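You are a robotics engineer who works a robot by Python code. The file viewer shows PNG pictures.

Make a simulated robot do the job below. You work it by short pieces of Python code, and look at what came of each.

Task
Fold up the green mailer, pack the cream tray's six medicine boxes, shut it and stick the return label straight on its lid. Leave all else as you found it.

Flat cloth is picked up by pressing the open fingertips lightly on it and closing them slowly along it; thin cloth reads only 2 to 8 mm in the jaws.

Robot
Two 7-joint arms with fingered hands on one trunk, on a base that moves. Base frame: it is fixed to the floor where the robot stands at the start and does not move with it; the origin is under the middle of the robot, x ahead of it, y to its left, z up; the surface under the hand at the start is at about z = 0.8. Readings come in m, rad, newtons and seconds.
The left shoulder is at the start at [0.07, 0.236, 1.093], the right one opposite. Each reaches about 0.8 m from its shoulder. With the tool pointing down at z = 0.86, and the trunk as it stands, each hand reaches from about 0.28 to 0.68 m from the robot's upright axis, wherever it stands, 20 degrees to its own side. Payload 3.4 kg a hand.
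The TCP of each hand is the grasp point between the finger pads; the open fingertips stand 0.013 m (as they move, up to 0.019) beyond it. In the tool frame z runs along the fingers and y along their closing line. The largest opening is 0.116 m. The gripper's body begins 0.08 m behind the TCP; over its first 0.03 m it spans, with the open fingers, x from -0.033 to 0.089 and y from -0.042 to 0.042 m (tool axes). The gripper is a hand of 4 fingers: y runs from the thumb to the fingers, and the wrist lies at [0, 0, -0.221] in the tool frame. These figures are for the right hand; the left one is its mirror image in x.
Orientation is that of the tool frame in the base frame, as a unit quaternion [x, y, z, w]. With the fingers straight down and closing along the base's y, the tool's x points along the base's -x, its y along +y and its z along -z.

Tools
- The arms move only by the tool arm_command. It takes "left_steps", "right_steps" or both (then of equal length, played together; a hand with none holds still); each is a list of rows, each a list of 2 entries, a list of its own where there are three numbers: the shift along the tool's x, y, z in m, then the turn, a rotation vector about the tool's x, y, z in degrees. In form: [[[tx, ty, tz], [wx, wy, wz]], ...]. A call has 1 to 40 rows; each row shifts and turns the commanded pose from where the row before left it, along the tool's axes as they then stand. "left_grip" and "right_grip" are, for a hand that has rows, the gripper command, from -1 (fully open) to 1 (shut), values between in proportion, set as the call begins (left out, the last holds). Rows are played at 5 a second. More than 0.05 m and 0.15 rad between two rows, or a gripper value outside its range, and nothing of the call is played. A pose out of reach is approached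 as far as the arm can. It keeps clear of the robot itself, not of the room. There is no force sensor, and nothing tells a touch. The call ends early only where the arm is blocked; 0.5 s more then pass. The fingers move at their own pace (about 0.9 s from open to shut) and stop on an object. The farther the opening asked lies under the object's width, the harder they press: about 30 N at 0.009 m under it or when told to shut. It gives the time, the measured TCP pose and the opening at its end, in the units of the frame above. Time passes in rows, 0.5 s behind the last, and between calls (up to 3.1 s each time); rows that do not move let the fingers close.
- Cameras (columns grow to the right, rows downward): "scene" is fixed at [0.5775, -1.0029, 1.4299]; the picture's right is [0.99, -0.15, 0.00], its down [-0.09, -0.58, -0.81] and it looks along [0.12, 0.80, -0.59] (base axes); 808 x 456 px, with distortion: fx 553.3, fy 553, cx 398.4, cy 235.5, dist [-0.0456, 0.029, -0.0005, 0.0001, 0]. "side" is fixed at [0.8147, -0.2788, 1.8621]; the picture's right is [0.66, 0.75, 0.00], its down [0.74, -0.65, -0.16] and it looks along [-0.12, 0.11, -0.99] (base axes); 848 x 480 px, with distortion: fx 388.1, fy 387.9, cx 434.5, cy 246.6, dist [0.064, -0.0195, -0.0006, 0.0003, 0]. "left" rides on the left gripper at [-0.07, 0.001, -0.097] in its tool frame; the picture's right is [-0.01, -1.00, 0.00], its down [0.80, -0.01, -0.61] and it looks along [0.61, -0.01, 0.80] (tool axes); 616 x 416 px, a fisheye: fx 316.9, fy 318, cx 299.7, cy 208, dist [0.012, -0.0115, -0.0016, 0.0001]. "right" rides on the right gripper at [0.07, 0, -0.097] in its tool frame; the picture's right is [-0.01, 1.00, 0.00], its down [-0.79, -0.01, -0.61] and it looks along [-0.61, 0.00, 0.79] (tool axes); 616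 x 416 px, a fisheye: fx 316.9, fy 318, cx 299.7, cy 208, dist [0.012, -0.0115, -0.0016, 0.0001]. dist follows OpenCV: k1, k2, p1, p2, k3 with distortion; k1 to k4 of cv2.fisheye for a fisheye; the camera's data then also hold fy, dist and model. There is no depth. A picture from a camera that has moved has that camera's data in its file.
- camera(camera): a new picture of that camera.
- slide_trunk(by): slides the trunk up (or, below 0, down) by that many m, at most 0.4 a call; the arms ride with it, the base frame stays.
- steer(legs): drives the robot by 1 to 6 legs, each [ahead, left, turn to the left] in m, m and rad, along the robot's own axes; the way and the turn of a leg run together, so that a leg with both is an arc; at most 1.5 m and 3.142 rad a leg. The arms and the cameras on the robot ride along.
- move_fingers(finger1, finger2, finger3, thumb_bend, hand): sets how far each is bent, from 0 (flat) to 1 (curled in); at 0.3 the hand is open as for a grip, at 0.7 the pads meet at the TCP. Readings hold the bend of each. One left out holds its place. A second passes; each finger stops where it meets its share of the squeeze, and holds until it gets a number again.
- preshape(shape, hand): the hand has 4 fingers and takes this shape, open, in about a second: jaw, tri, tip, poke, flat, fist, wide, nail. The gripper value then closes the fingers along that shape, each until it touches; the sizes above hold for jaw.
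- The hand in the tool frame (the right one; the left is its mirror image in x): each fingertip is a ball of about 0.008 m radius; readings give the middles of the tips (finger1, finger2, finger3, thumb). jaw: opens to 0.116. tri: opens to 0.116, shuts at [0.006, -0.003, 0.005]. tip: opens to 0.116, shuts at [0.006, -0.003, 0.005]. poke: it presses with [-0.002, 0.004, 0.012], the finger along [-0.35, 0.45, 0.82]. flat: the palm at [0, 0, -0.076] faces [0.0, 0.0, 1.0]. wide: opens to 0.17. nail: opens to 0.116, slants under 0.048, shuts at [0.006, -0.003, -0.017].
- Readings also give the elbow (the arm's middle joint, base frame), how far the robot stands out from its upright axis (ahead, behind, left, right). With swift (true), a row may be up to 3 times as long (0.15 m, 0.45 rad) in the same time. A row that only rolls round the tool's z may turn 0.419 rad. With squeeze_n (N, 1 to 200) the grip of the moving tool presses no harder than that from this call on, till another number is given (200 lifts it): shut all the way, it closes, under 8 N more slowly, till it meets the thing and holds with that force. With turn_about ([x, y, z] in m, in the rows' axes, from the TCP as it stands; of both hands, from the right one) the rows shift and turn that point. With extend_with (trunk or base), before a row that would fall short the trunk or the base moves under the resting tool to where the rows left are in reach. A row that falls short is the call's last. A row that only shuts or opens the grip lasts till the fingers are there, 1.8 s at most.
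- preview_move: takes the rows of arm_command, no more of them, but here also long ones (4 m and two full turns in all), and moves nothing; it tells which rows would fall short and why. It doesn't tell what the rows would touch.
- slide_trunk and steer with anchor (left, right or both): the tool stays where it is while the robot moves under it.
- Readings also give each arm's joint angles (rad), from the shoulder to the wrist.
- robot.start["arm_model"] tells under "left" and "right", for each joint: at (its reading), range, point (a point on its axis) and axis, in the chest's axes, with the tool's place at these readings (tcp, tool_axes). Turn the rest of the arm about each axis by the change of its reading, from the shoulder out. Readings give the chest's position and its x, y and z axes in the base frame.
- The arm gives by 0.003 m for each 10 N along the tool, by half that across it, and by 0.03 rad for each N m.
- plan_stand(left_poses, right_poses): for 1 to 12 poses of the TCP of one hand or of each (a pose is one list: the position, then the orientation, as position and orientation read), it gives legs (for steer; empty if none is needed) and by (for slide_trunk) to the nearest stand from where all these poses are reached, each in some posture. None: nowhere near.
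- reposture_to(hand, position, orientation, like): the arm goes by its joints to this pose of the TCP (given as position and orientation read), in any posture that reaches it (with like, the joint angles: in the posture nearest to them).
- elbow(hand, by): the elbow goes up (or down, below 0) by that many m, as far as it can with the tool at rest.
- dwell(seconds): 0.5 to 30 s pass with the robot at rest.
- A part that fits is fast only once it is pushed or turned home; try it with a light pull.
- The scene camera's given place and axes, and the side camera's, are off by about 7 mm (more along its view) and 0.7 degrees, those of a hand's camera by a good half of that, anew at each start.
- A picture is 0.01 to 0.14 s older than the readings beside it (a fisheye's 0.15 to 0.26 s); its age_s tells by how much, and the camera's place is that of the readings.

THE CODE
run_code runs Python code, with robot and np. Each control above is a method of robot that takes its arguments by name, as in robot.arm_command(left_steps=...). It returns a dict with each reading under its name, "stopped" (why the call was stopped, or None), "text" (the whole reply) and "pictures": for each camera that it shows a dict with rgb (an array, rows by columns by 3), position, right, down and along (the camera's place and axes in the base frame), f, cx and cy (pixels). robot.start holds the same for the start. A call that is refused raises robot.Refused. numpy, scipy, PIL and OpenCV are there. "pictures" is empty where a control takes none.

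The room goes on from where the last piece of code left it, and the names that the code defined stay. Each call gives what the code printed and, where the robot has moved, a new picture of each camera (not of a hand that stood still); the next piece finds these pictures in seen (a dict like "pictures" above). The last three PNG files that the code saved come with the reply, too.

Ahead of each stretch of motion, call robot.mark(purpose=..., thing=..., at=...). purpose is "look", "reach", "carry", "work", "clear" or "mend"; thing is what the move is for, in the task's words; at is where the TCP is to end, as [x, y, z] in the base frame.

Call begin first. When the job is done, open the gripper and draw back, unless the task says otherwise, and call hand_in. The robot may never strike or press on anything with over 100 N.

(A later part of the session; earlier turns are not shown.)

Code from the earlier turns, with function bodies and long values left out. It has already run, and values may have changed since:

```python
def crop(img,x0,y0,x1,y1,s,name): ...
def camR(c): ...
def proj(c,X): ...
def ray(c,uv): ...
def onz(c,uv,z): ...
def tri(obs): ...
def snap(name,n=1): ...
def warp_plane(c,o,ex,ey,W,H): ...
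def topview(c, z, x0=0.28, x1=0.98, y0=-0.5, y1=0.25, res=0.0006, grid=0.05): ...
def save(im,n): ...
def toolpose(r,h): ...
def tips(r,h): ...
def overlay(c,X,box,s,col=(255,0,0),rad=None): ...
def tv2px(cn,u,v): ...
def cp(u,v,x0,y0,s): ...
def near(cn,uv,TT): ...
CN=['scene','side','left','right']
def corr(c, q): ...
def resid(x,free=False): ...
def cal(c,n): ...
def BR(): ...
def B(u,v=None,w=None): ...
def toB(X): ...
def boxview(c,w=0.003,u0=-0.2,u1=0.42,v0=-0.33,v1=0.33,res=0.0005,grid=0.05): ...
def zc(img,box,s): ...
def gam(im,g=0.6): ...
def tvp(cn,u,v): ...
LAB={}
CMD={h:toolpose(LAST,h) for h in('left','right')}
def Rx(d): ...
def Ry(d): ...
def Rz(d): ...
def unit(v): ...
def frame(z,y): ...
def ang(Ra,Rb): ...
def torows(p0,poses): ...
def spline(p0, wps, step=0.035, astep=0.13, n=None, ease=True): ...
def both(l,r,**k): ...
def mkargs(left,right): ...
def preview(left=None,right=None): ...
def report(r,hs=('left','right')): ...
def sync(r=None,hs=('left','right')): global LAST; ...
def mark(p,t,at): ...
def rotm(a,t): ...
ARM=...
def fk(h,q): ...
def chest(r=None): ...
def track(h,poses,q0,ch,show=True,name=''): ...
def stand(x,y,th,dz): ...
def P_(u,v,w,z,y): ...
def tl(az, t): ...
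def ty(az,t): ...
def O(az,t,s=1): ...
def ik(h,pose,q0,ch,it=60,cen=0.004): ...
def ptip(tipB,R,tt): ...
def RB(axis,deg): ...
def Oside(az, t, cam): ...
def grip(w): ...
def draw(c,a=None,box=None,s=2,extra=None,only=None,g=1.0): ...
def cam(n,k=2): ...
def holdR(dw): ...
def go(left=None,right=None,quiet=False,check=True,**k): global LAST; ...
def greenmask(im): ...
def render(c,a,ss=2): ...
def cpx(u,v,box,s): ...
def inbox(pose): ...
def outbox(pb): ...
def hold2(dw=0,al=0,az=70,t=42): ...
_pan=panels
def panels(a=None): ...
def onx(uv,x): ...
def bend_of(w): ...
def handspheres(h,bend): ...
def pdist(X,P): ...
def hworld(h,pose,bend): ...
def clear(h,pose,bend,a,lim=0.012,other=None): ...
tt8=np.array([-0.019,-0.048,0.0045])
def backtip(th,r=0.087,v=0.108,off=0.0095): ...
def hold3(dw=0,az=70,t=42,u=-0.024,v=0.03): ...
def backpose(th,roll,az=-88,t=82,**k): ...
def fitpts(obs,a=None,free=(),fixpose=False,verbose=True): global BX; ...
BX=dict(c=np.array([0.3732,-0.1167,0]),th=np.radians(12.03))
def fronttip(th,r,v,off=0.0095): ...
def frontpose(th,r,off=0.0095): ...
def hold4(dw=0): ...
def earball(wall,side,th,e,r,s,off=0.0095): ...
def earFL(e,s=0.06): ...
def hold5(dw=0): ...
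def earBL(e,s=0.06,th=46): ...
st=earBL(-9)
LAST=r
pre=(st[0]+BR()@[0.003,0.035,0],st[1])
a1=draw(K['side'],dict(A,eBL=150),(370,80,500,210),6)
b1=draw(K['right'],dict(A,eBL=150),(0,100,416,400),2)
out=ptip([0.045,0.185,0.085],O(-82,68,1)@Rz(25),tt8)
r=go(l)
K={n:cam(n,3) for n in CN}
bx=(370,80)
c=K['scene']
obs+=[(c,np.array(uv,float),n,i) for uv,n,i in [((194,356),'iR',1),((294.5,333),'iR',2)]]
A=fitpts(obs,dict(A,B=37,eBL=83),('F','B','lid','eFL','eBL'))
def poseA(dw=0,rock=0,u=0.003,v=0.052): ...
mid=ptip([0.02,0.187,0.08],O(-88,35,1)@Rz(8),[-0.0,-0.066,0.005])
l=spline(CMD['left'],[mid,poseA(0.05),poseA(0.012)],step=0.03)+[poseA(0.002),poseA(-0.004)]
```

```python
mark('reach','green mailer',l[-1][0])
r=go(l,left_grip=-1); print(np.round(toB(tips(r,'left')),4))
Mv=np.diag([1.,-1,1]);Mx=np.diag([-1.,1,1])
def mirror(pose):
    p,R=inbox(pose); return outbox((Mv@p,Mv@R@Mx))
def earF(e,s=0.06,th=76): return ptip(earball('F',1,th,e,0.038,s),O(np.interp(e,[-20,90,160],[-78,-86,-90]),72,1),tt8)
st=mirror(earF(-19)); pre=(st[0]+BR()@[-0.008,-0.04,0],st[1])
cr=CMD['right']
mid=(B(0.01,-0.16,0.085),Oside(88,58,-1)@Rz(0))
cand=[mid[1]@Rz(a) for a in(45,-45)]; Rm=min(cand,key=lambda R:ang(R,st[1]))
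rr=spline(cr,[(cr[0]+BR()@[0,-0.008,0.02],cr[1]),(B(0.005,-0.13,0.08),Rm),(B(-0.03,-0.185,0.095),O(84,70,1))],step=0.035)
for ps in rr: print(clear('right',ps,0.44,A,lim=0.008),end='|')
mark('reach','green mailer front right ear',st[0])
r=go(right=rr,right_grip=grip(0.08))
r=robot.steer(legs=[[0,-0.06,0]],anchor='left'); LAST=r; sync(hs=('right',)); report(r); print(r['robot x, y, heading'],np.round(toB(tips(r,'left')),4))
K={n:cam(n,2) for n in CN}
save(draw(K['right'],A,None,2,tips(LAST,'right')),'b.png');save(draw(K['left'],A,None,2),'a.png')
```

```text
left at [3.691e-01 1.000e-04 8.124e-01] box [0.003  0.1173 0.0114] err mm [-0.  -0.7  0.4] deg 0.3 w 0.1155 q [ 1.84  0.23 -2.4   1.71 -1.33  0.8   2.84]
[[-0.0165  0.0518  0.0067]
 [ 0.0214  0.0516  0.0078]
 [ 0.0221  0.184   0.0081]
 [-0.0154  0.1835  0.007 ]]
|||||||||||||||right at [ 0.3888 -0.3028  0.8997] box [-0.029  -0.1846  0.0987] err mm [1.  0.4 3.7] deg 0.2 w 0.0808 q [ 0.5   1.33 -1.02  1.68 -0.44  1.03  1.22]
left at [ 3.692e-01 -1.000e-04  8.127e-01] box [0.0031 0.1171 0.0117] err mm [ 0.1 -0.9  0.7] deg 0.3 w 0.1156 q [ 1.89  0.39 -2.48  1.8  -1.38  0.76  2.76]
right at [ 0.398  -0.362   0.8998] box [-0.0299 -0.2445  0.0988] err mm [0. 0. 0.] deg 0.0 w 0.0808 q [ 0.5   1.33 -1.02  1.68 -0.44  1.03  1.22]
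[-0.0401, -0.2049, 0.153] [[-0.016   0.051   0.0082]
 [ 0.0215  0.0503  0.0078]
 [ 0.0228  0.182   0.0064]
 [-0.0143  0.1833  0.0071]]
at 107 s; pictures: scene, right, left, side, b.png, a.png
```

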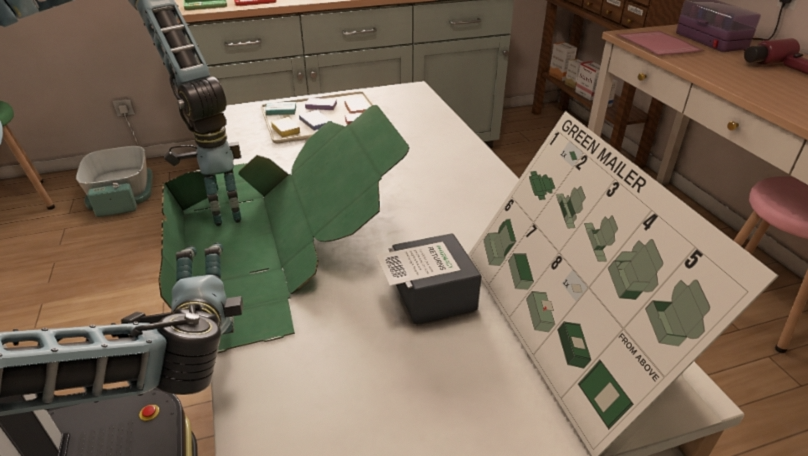

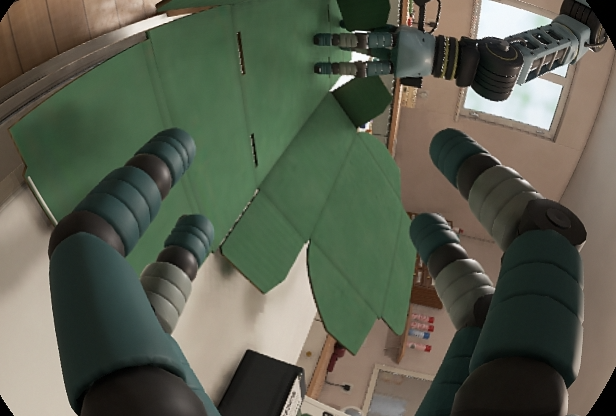

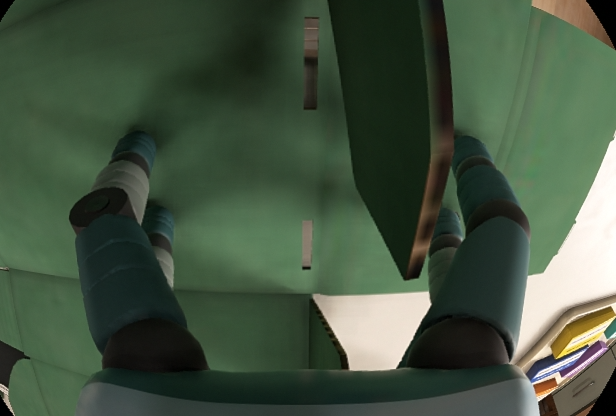

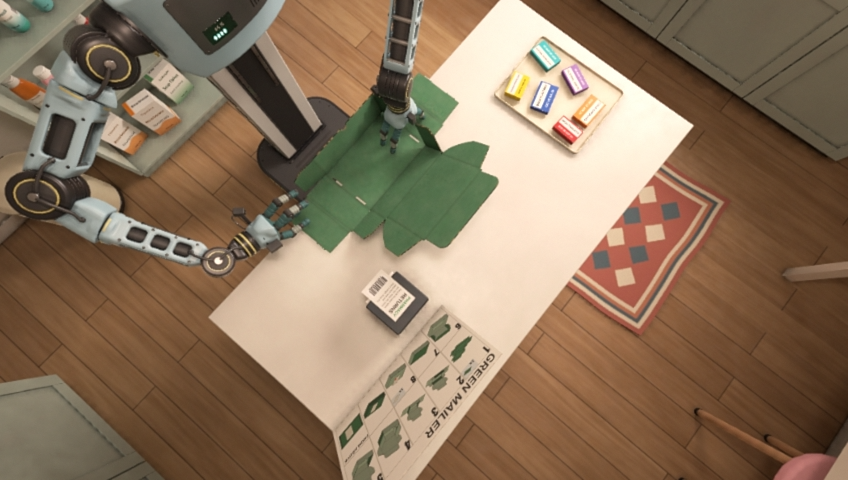

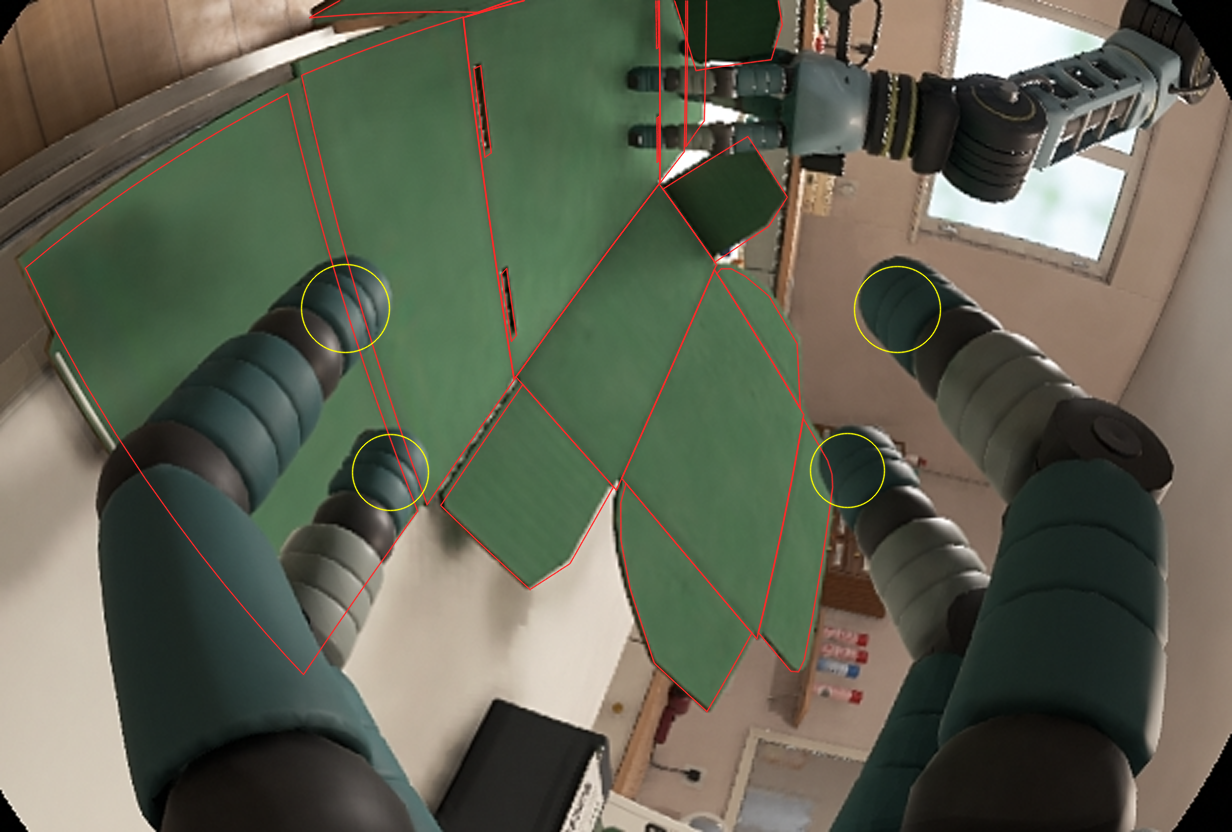

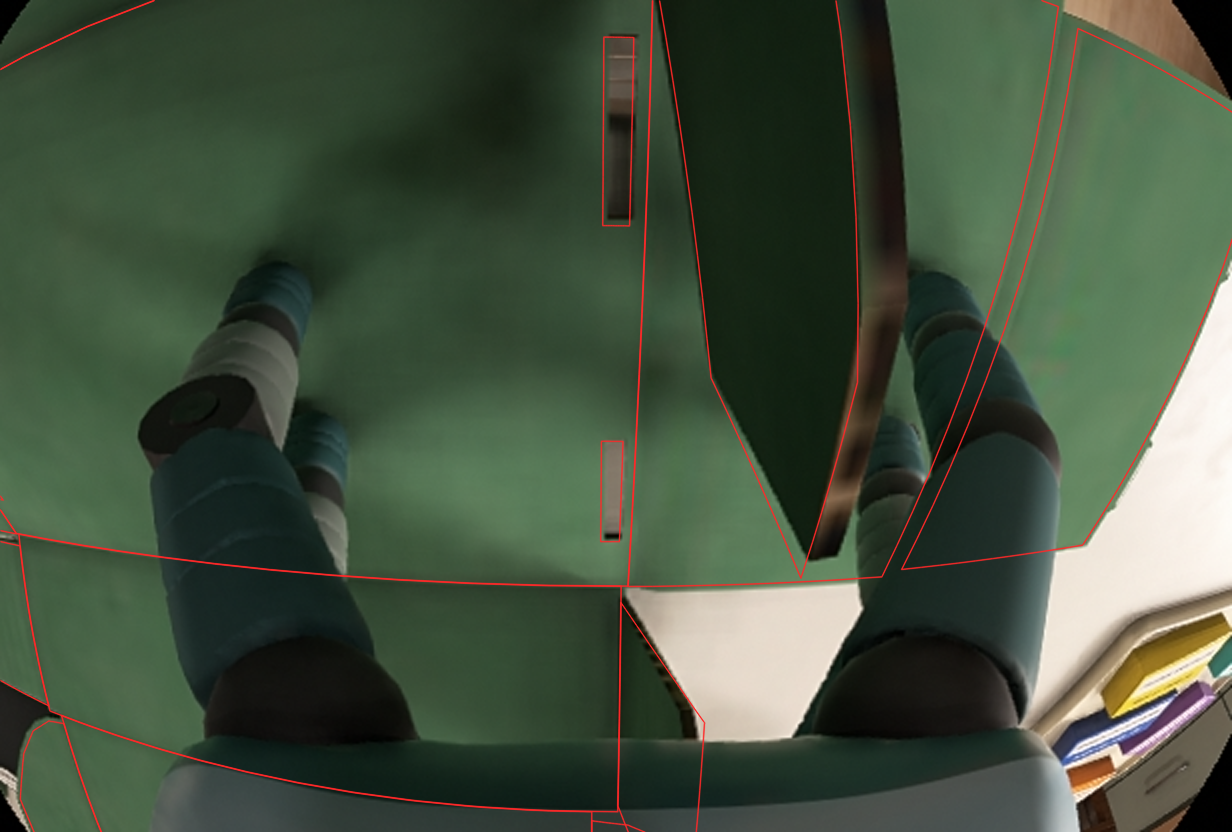

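```python
sync(); PA=CMD['left']
rr=spline(CMD['right'],[pre,st],step=0.028)
for ps in rr: print(clear('right',ps,0.43,A,lim=0.004),end='|')
l=[(PA[0]-[0,0,d],PA[1]) for d in(0.0015,0.003,0.004)]
r=go(l,rr); print(np.round(toB(tips(r,'left')),4))
K={n:cam(n,2) for n in CN}
save(draw(K['right'],A,None,2,tips(LAST,'right')),'b.png')
```

```text
||||||left at [ 0.3688 -0.0015  0.8138] box [0.0024 0.1158 0.0128] err mm [-0.6 -1.3  5.1] deg 0.0 w 0.1149 q [ 1.83  0.45 -2.4   1.78 -1.46  0.83  2.78]
right at [ 0.3183 -0.2996  0.8782] box [-0.0979 -0.1695  0.0772] err mm [-1.   0.3 -1.8] deg 0.2 w 0.0808 q [ 0.3   1.41 -1.09  2.02 -0.26  0.63  0.97]
[[-0.0167  0.0496  0.0093]
 [ 0.0207  0.0501  0.0088]
 [ 0.0219  0.1818  0.0083]
 [-0.0166  0.1824  0.0089]]
at 108 s; pictures: scene, right, side, b.png
```

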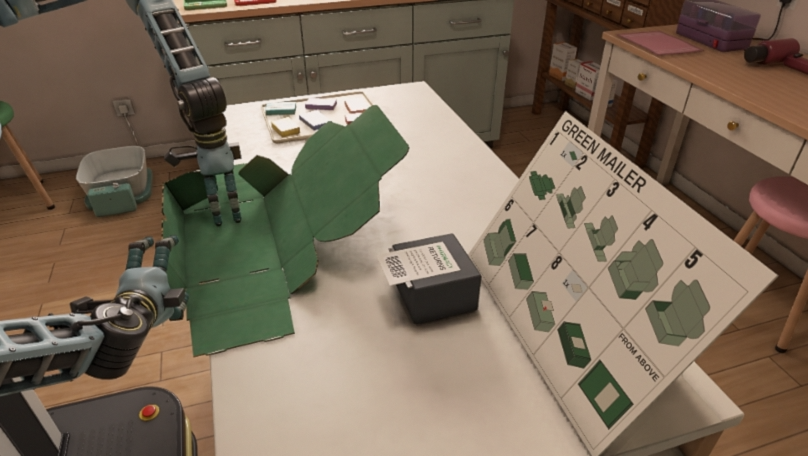

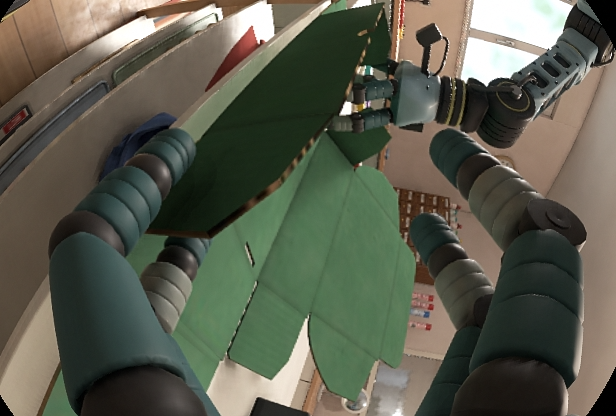

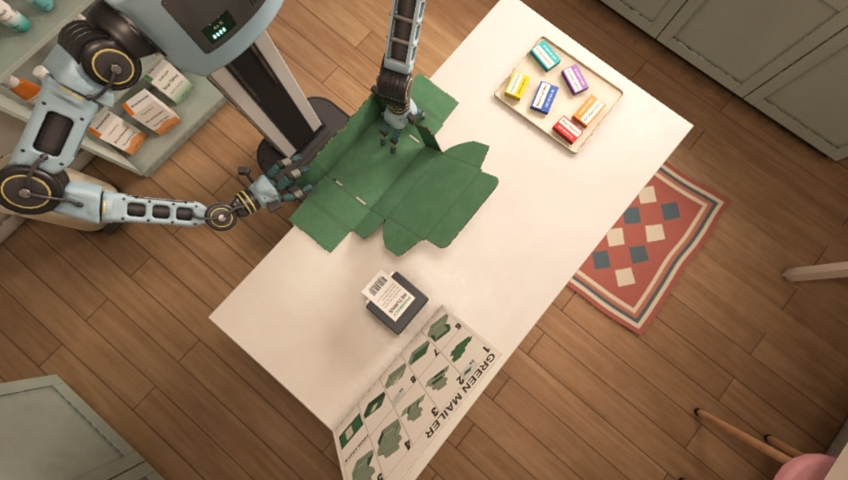

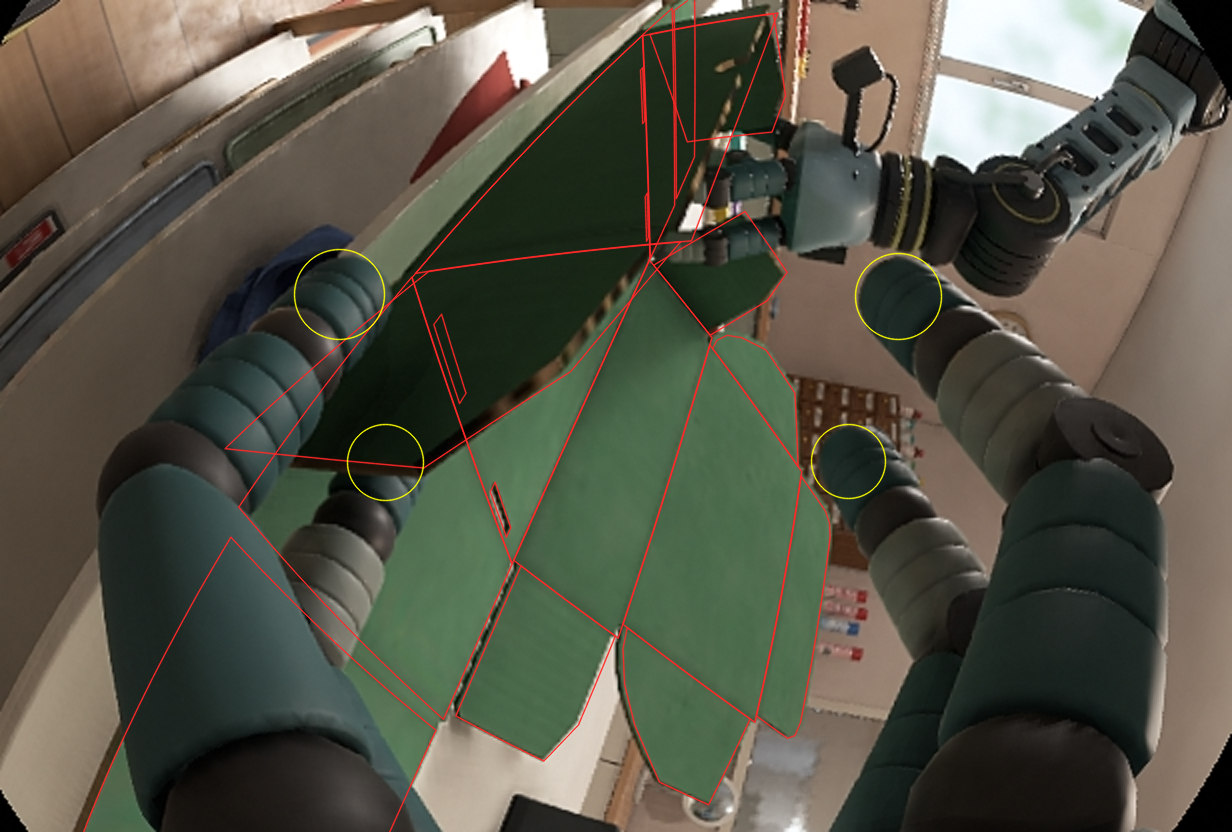

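```python
mark('work','green mailer front right ear',mirror(earF(158))[0])
rr=[mirror(earF(e,th=np.interp(e,[0,60,110,158],[77,80,78,75]))) for e in(-11,2,18,35,52,70,88,105,121,136,148,155,158)]; rr+=[rr[-1]]*7
r=go(right=rr)
A.update(eFR=81,F=72)
def earB(e,s=0.06,th=37,r=0.052): return mirror(ptip(earball('B',1,th,e,r,s),O(np.interp(e,[-10,90,160],[-84,-80,-82]),72,1)@Rz(28),tt8))
st=earB(-7); pre=(st[0]+BR()@[0.002,-0.036,0.002],st[1])
wp=[mirror(earF(120,0.064)),mirror(ptip([-0.012,0.165,0.042],O(-87,72,1),tt8)),mirror(ptip([0.06,0.222,0.04],O(-85,72,1)@Rz(18),tt8)),pre]
rr=spline(CMD['right'],wp,step=0.03)
for ps in rr[4:]+[st]: print(clear('right',ps,0.43,A,lim=0.006),end='|')
print([np.round(toB(LAB[n]),3) for n in('lab_FL','lab_FR')], np.round(hworld('right',pre,0.43)[0][[-5,-1]],3))
mark('reach','green mailer back right ear',st[0])
r=go(right=rr)
K={n:cam(n,2) for n in CN}
save(draw(K['right'],A,None,2,tips(LAST,'right')),'b.png');save(draw(K['side'],A,(280,60,510,270),5),'a.png')
```

```text
right at [ 0.3547 -0.1809  0.8943] box [-0.0419 -0.0586  0.0933] err mm [-0.5  1.3 -0.5] deg 0.3 w 0.079 q [ 0.67  0.98 -1.23  1.84 -0.74  0.7   1.5 ]
|||||||eBR~f4.1 5; eBR~f4.2 5|[array([ 0.225, -0.231,  0.075]), array([ 0.224, -0.308,  0.075])] [[ 0.108 -0.414  0.14 ]
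 [ 0.153 -0.316  0.127]]
right at [ 0.5488 -0.2955  0.8724] box [ 0.13   -0.2045  0.0714] err mm [ 0.   0.3 -0.7] deg 0.2 w 0.0806 q [ 0.88  0.62 -1.04  0.74 -0.7   1.35  0.79]
at 116 s; pictures: scene, right, side, b.png, a.png
```

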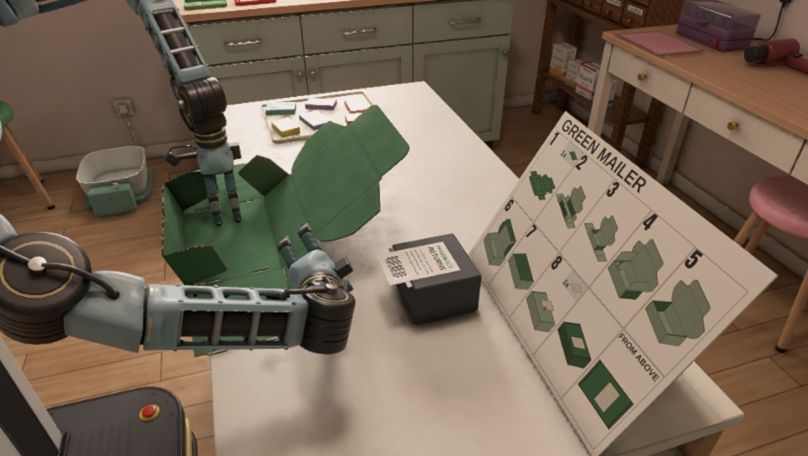

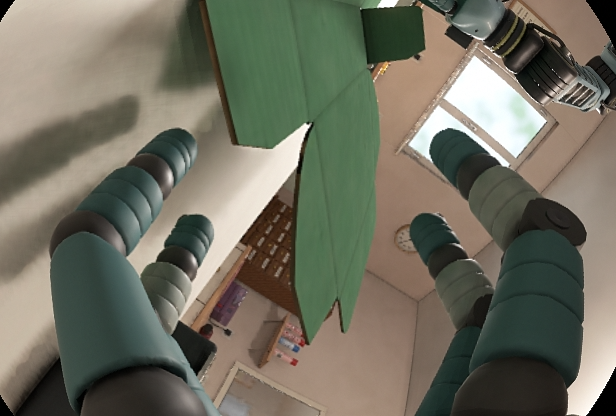

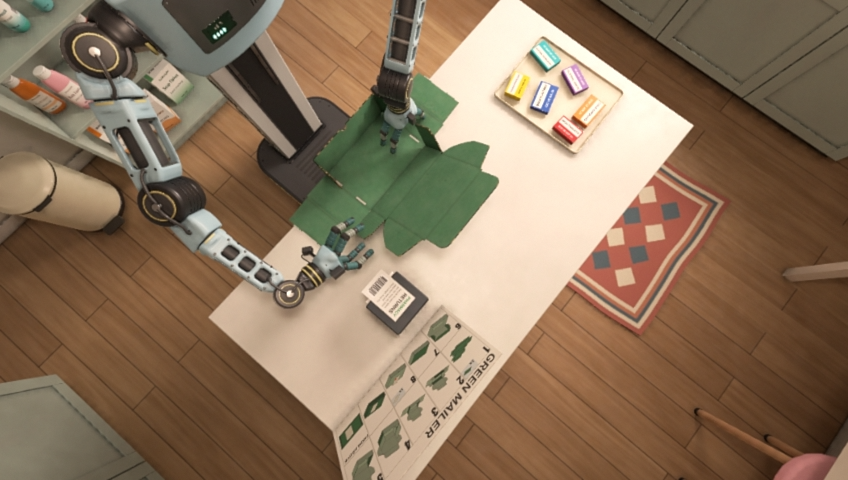

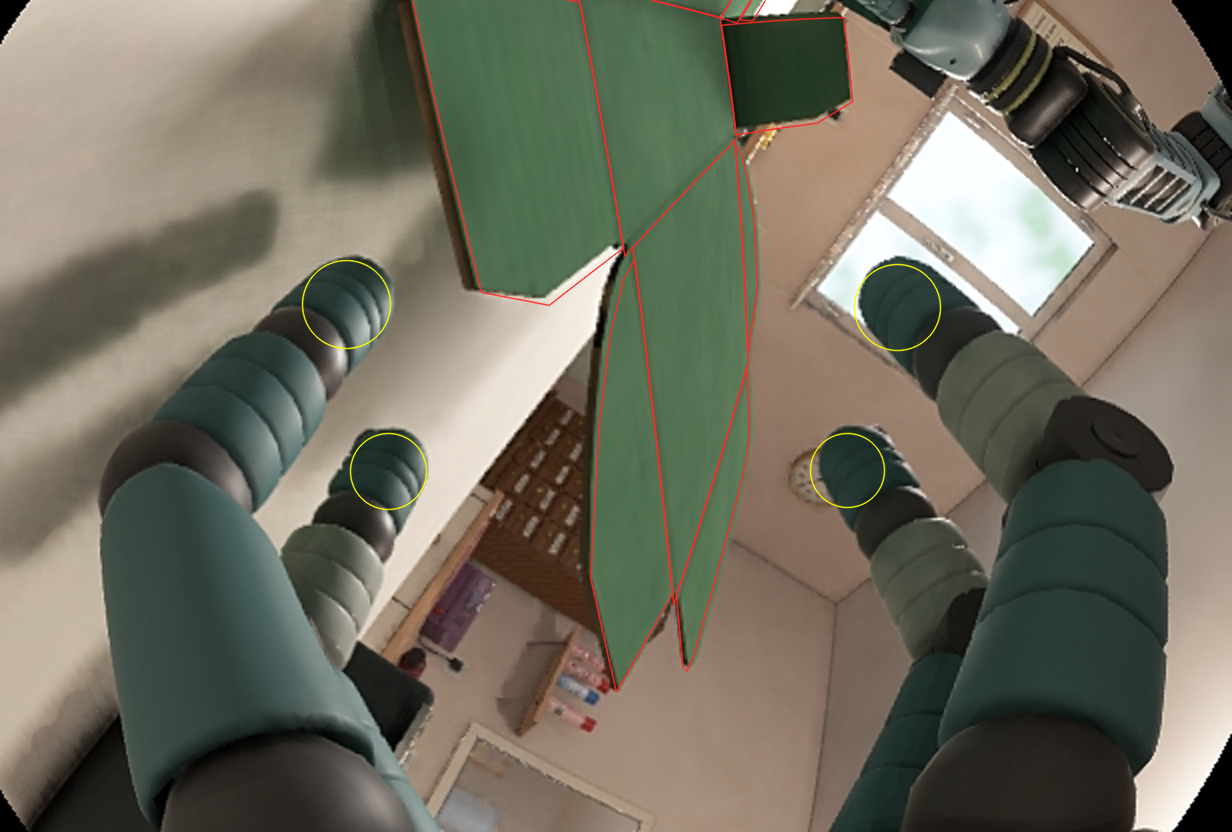

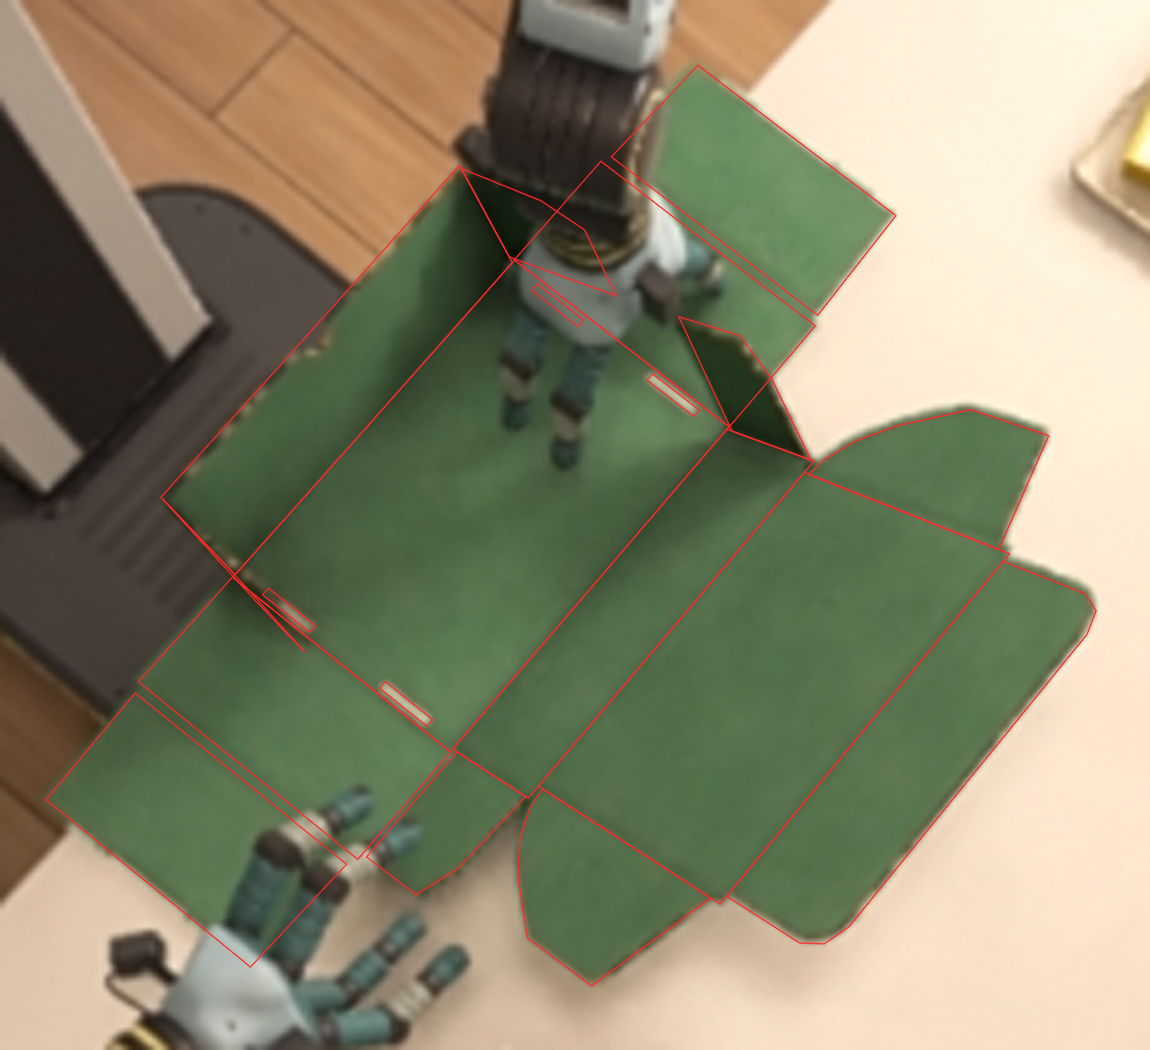

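```python
mark('work','green mailer back right ear',earB(160)[0])
rr=spline(CMD['right'],[st],n=3)+[earB(e) for e in(0,11,26,43,61,79,97,115,131,145,155,161)]; rr+=[rr[-1]]*7
r=go(right=rr)
out=mirror(ptip([0.05,0.172,0.085],O(-82,72,1)@Rz(20),tt8))
mark('clear','green mailer back right ear',out[0])
r=go(right=spline(CMD['right'],[earB(120,0.062),earB(85,0.066),out],step=0.03))
A.update(eBR=81,B=32,F=73)
K={n:cam(n,3) for n in CN}
save(draw(K['right'],A,None,2,tips(LAST,'right')),'b.png');save(draw(K['side'],A,(280,60,510,270),5),'a.png');save(draw(K['left'],A,None,2),'c.png')
```

```text
right at [ 0.4938 -0.1534  0.9061] box [ 0.0999 -0.0551  0.1051] err mm [-1.2  1.5 -1.1] deg 0.3 w 0.0806 q [ 0.82  0.67 -1.12  1.35 -0.8   0.84  1.11]
right at [ 0.464  -0.2648  0.9353] box [ 0.0516 -0.1599  0.1343] err mm [-1.5  0.8 -1.2] deg 0.1 w 0.0806 q [ 0.71  1.03 -1.03  1.58 -0.64  0.94  1.18]
at 122 s; pictures: scene, right, side, b.png, a.png, c.png
```

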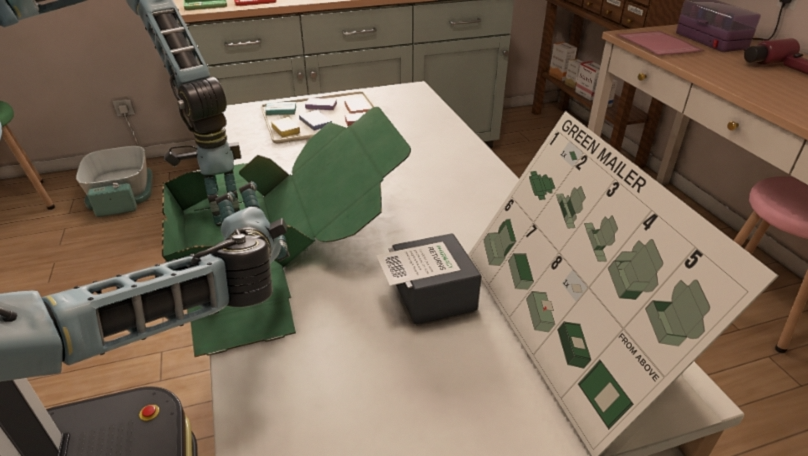

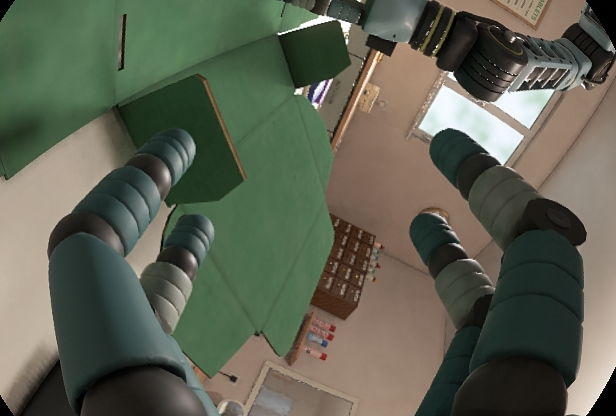

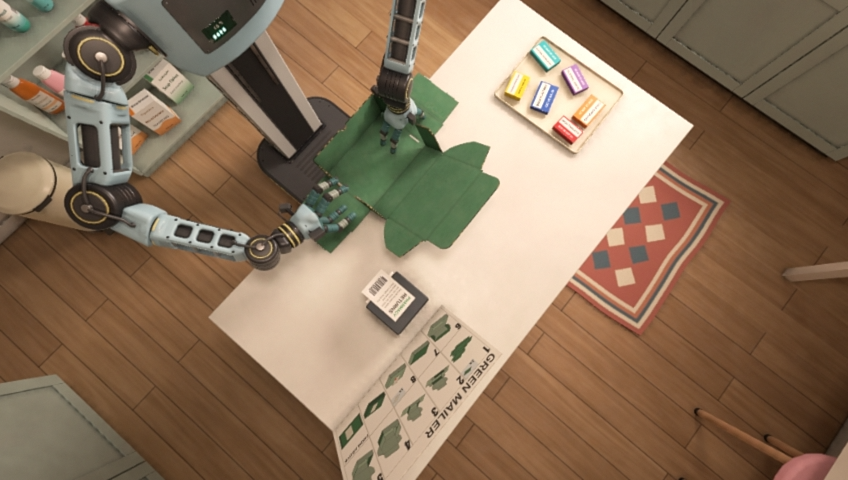

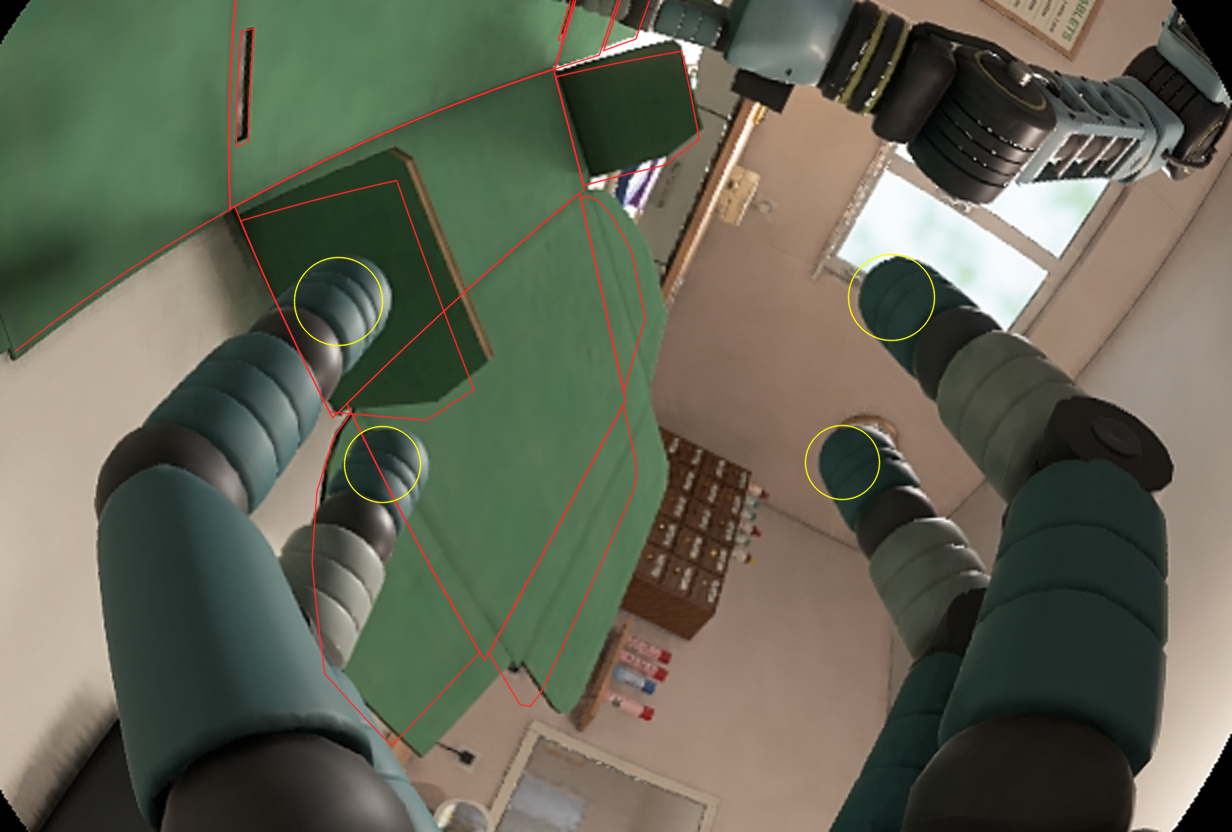

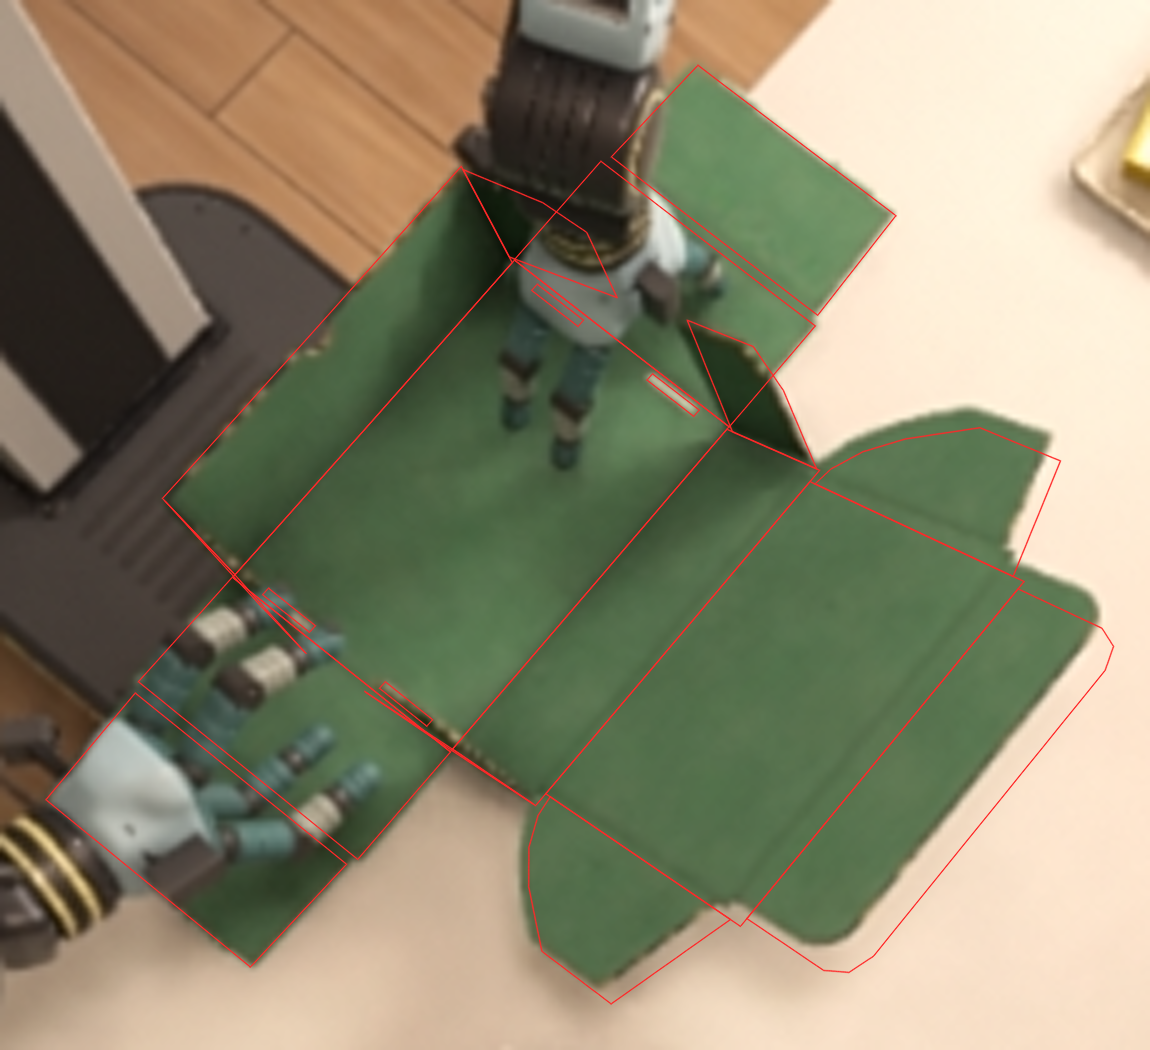

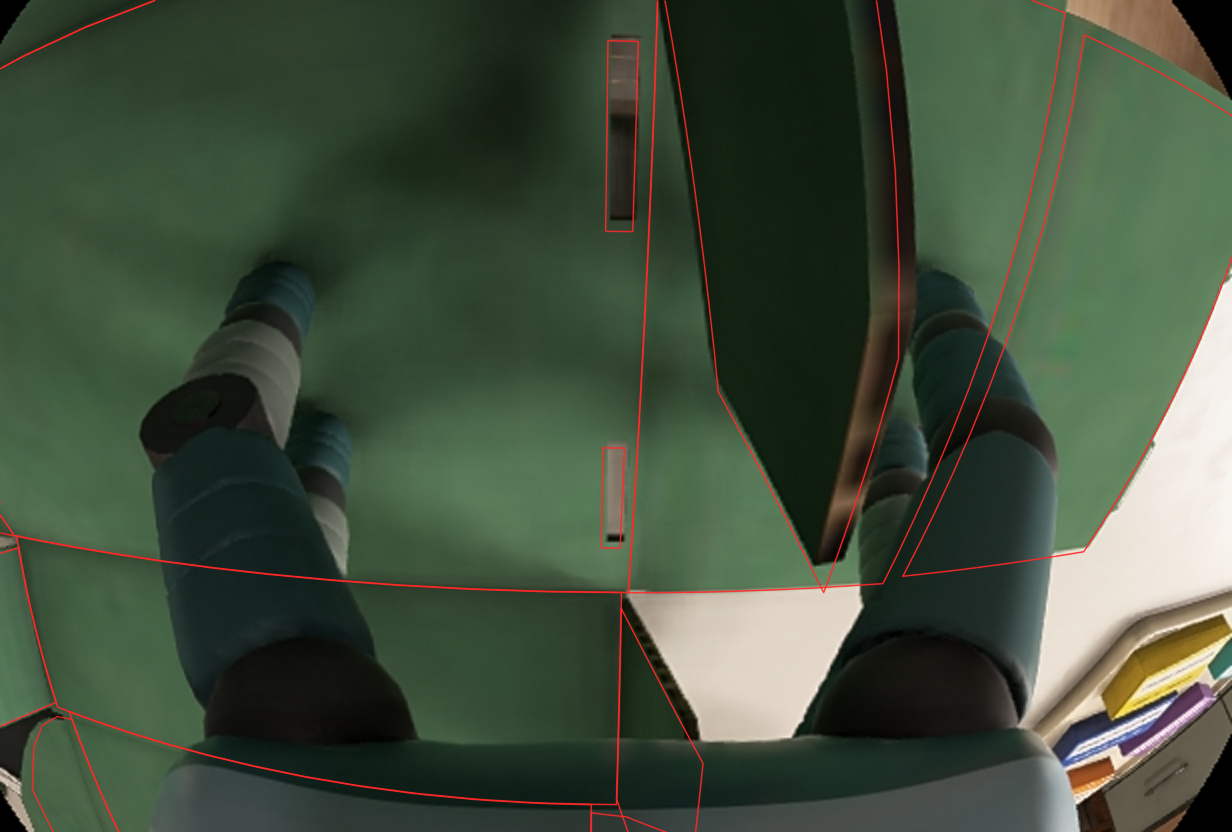

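```python
import inspect
A['B']=37
print(A,BX)
print(CN)
c=cam('scene',3); s=cam('side',3)
save(draw(c,A,(150,100,560,400),3),'a.png')
save(draw(s,A,(230,0,600,260),3),'b.png')
```

```text
{'F': 73, 'B': 37, 'lid': np.float64(-1.7503394069532239), 'eFL': np.float64(80.67312187530797), 'eFR': 81, 'eBL': np.float64(80.6953480477923), 'eBR': 81} {'c': array([ 0.38604394, -0.11599444,  0.        ]), 'th': np.float64(0.17041250230468094)}
['scene', 'side', 'left', 'right']
at 122 s; pictures: a.png, b.png
```

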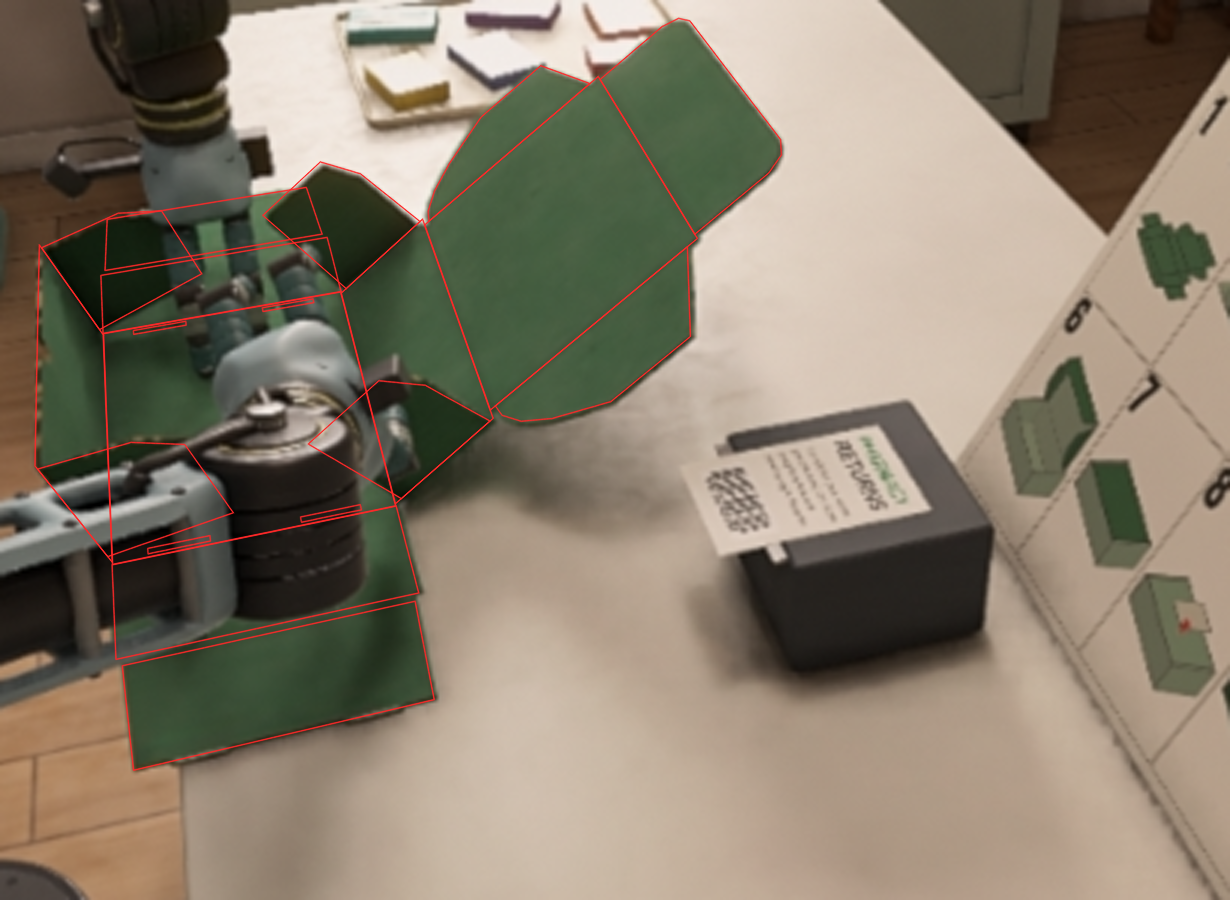

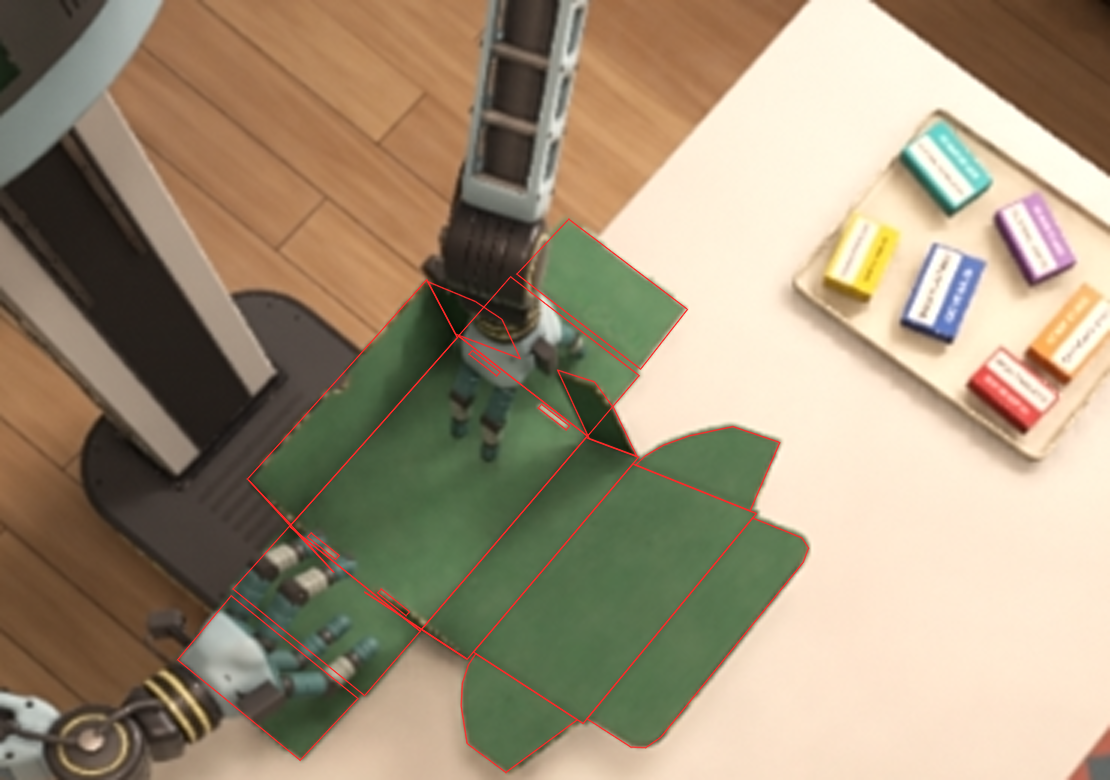

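```python
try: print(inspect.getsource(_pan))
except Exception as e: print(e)
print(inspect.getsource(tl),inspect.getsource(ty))
for h in('left','right'): print(h,np.round(ARM[h]['rg'],2).tolist())
cl=cam('left',2); cr=cam('right',2)
save(draw(cl,A,None,2,g=.6),'a.png'); save(draw(cr,A,None,2,g=.6),'b.png')
```

```text
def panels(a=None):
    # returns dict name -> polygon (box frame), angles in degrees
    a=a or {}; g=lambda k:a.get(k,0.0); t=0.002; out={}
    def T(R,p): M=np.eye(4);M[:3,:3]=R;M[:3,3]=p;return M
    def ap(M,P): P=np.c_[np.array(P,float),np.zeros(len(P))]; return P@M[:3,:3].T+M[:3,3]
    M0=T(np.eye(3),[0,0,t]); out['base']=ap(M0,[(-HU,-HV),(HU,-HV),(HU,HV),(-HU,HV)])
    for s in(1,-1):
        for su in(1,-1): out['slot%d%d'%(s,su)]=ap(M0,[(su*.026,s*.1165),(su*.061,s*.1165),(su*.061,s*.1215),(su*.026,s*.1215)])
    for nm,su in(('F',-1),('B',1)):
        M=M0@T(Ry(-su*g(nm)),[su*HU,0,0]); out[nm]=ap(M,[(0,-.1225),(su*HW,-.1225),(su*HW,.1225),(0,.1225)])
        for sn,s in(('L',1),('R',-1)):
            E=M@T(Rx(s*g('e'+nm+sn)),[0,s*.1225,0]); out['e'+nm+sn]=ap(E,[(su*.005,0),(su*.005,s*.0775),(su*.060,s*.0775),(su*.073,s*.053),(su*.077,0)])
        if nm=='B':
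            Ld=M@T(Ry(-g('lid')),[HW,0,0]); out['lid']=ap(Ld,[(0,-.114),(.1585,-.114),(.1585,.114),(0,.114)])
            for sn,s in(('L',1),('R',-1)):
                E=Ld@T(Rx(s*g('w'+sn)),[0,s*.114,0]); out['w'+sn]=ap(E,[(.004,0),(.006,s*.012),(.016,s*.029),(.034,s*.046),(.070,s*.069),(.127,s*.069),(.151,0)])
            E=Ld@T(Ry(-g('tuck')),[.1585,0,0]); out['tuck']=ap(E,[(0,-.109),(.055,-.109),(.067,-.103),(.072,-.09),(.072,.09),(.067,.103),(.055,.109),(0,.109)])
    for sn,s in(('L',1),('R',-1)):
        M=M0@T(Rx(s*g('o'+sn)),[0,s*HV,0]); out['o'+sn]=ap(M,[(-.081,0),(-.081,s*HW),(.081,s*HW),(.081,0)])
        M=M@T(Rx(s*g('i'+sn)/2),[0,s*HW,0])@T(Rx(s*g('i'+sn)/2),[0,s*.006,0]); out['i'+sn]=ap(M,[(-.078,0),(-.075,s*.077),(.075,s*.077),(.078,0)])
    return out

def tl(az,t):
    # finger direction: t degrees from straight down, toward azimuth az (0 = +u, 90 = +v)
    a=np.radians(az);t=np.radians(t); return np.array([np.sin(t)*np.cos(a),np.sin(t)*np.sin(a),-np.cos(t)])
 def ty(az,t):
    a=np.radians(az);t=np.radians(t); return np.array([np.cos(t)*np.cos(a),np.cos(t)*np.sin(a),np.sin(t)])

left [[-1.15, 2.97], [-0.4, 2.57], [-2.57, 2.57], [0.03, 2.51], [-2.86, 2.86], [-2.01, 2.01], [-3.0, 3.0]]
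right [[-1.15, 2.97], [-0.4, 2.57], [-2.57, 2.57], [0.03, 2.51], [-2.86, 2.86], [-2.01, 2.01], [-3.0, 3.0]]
at 122 s; pictures: a.png, b.png
```

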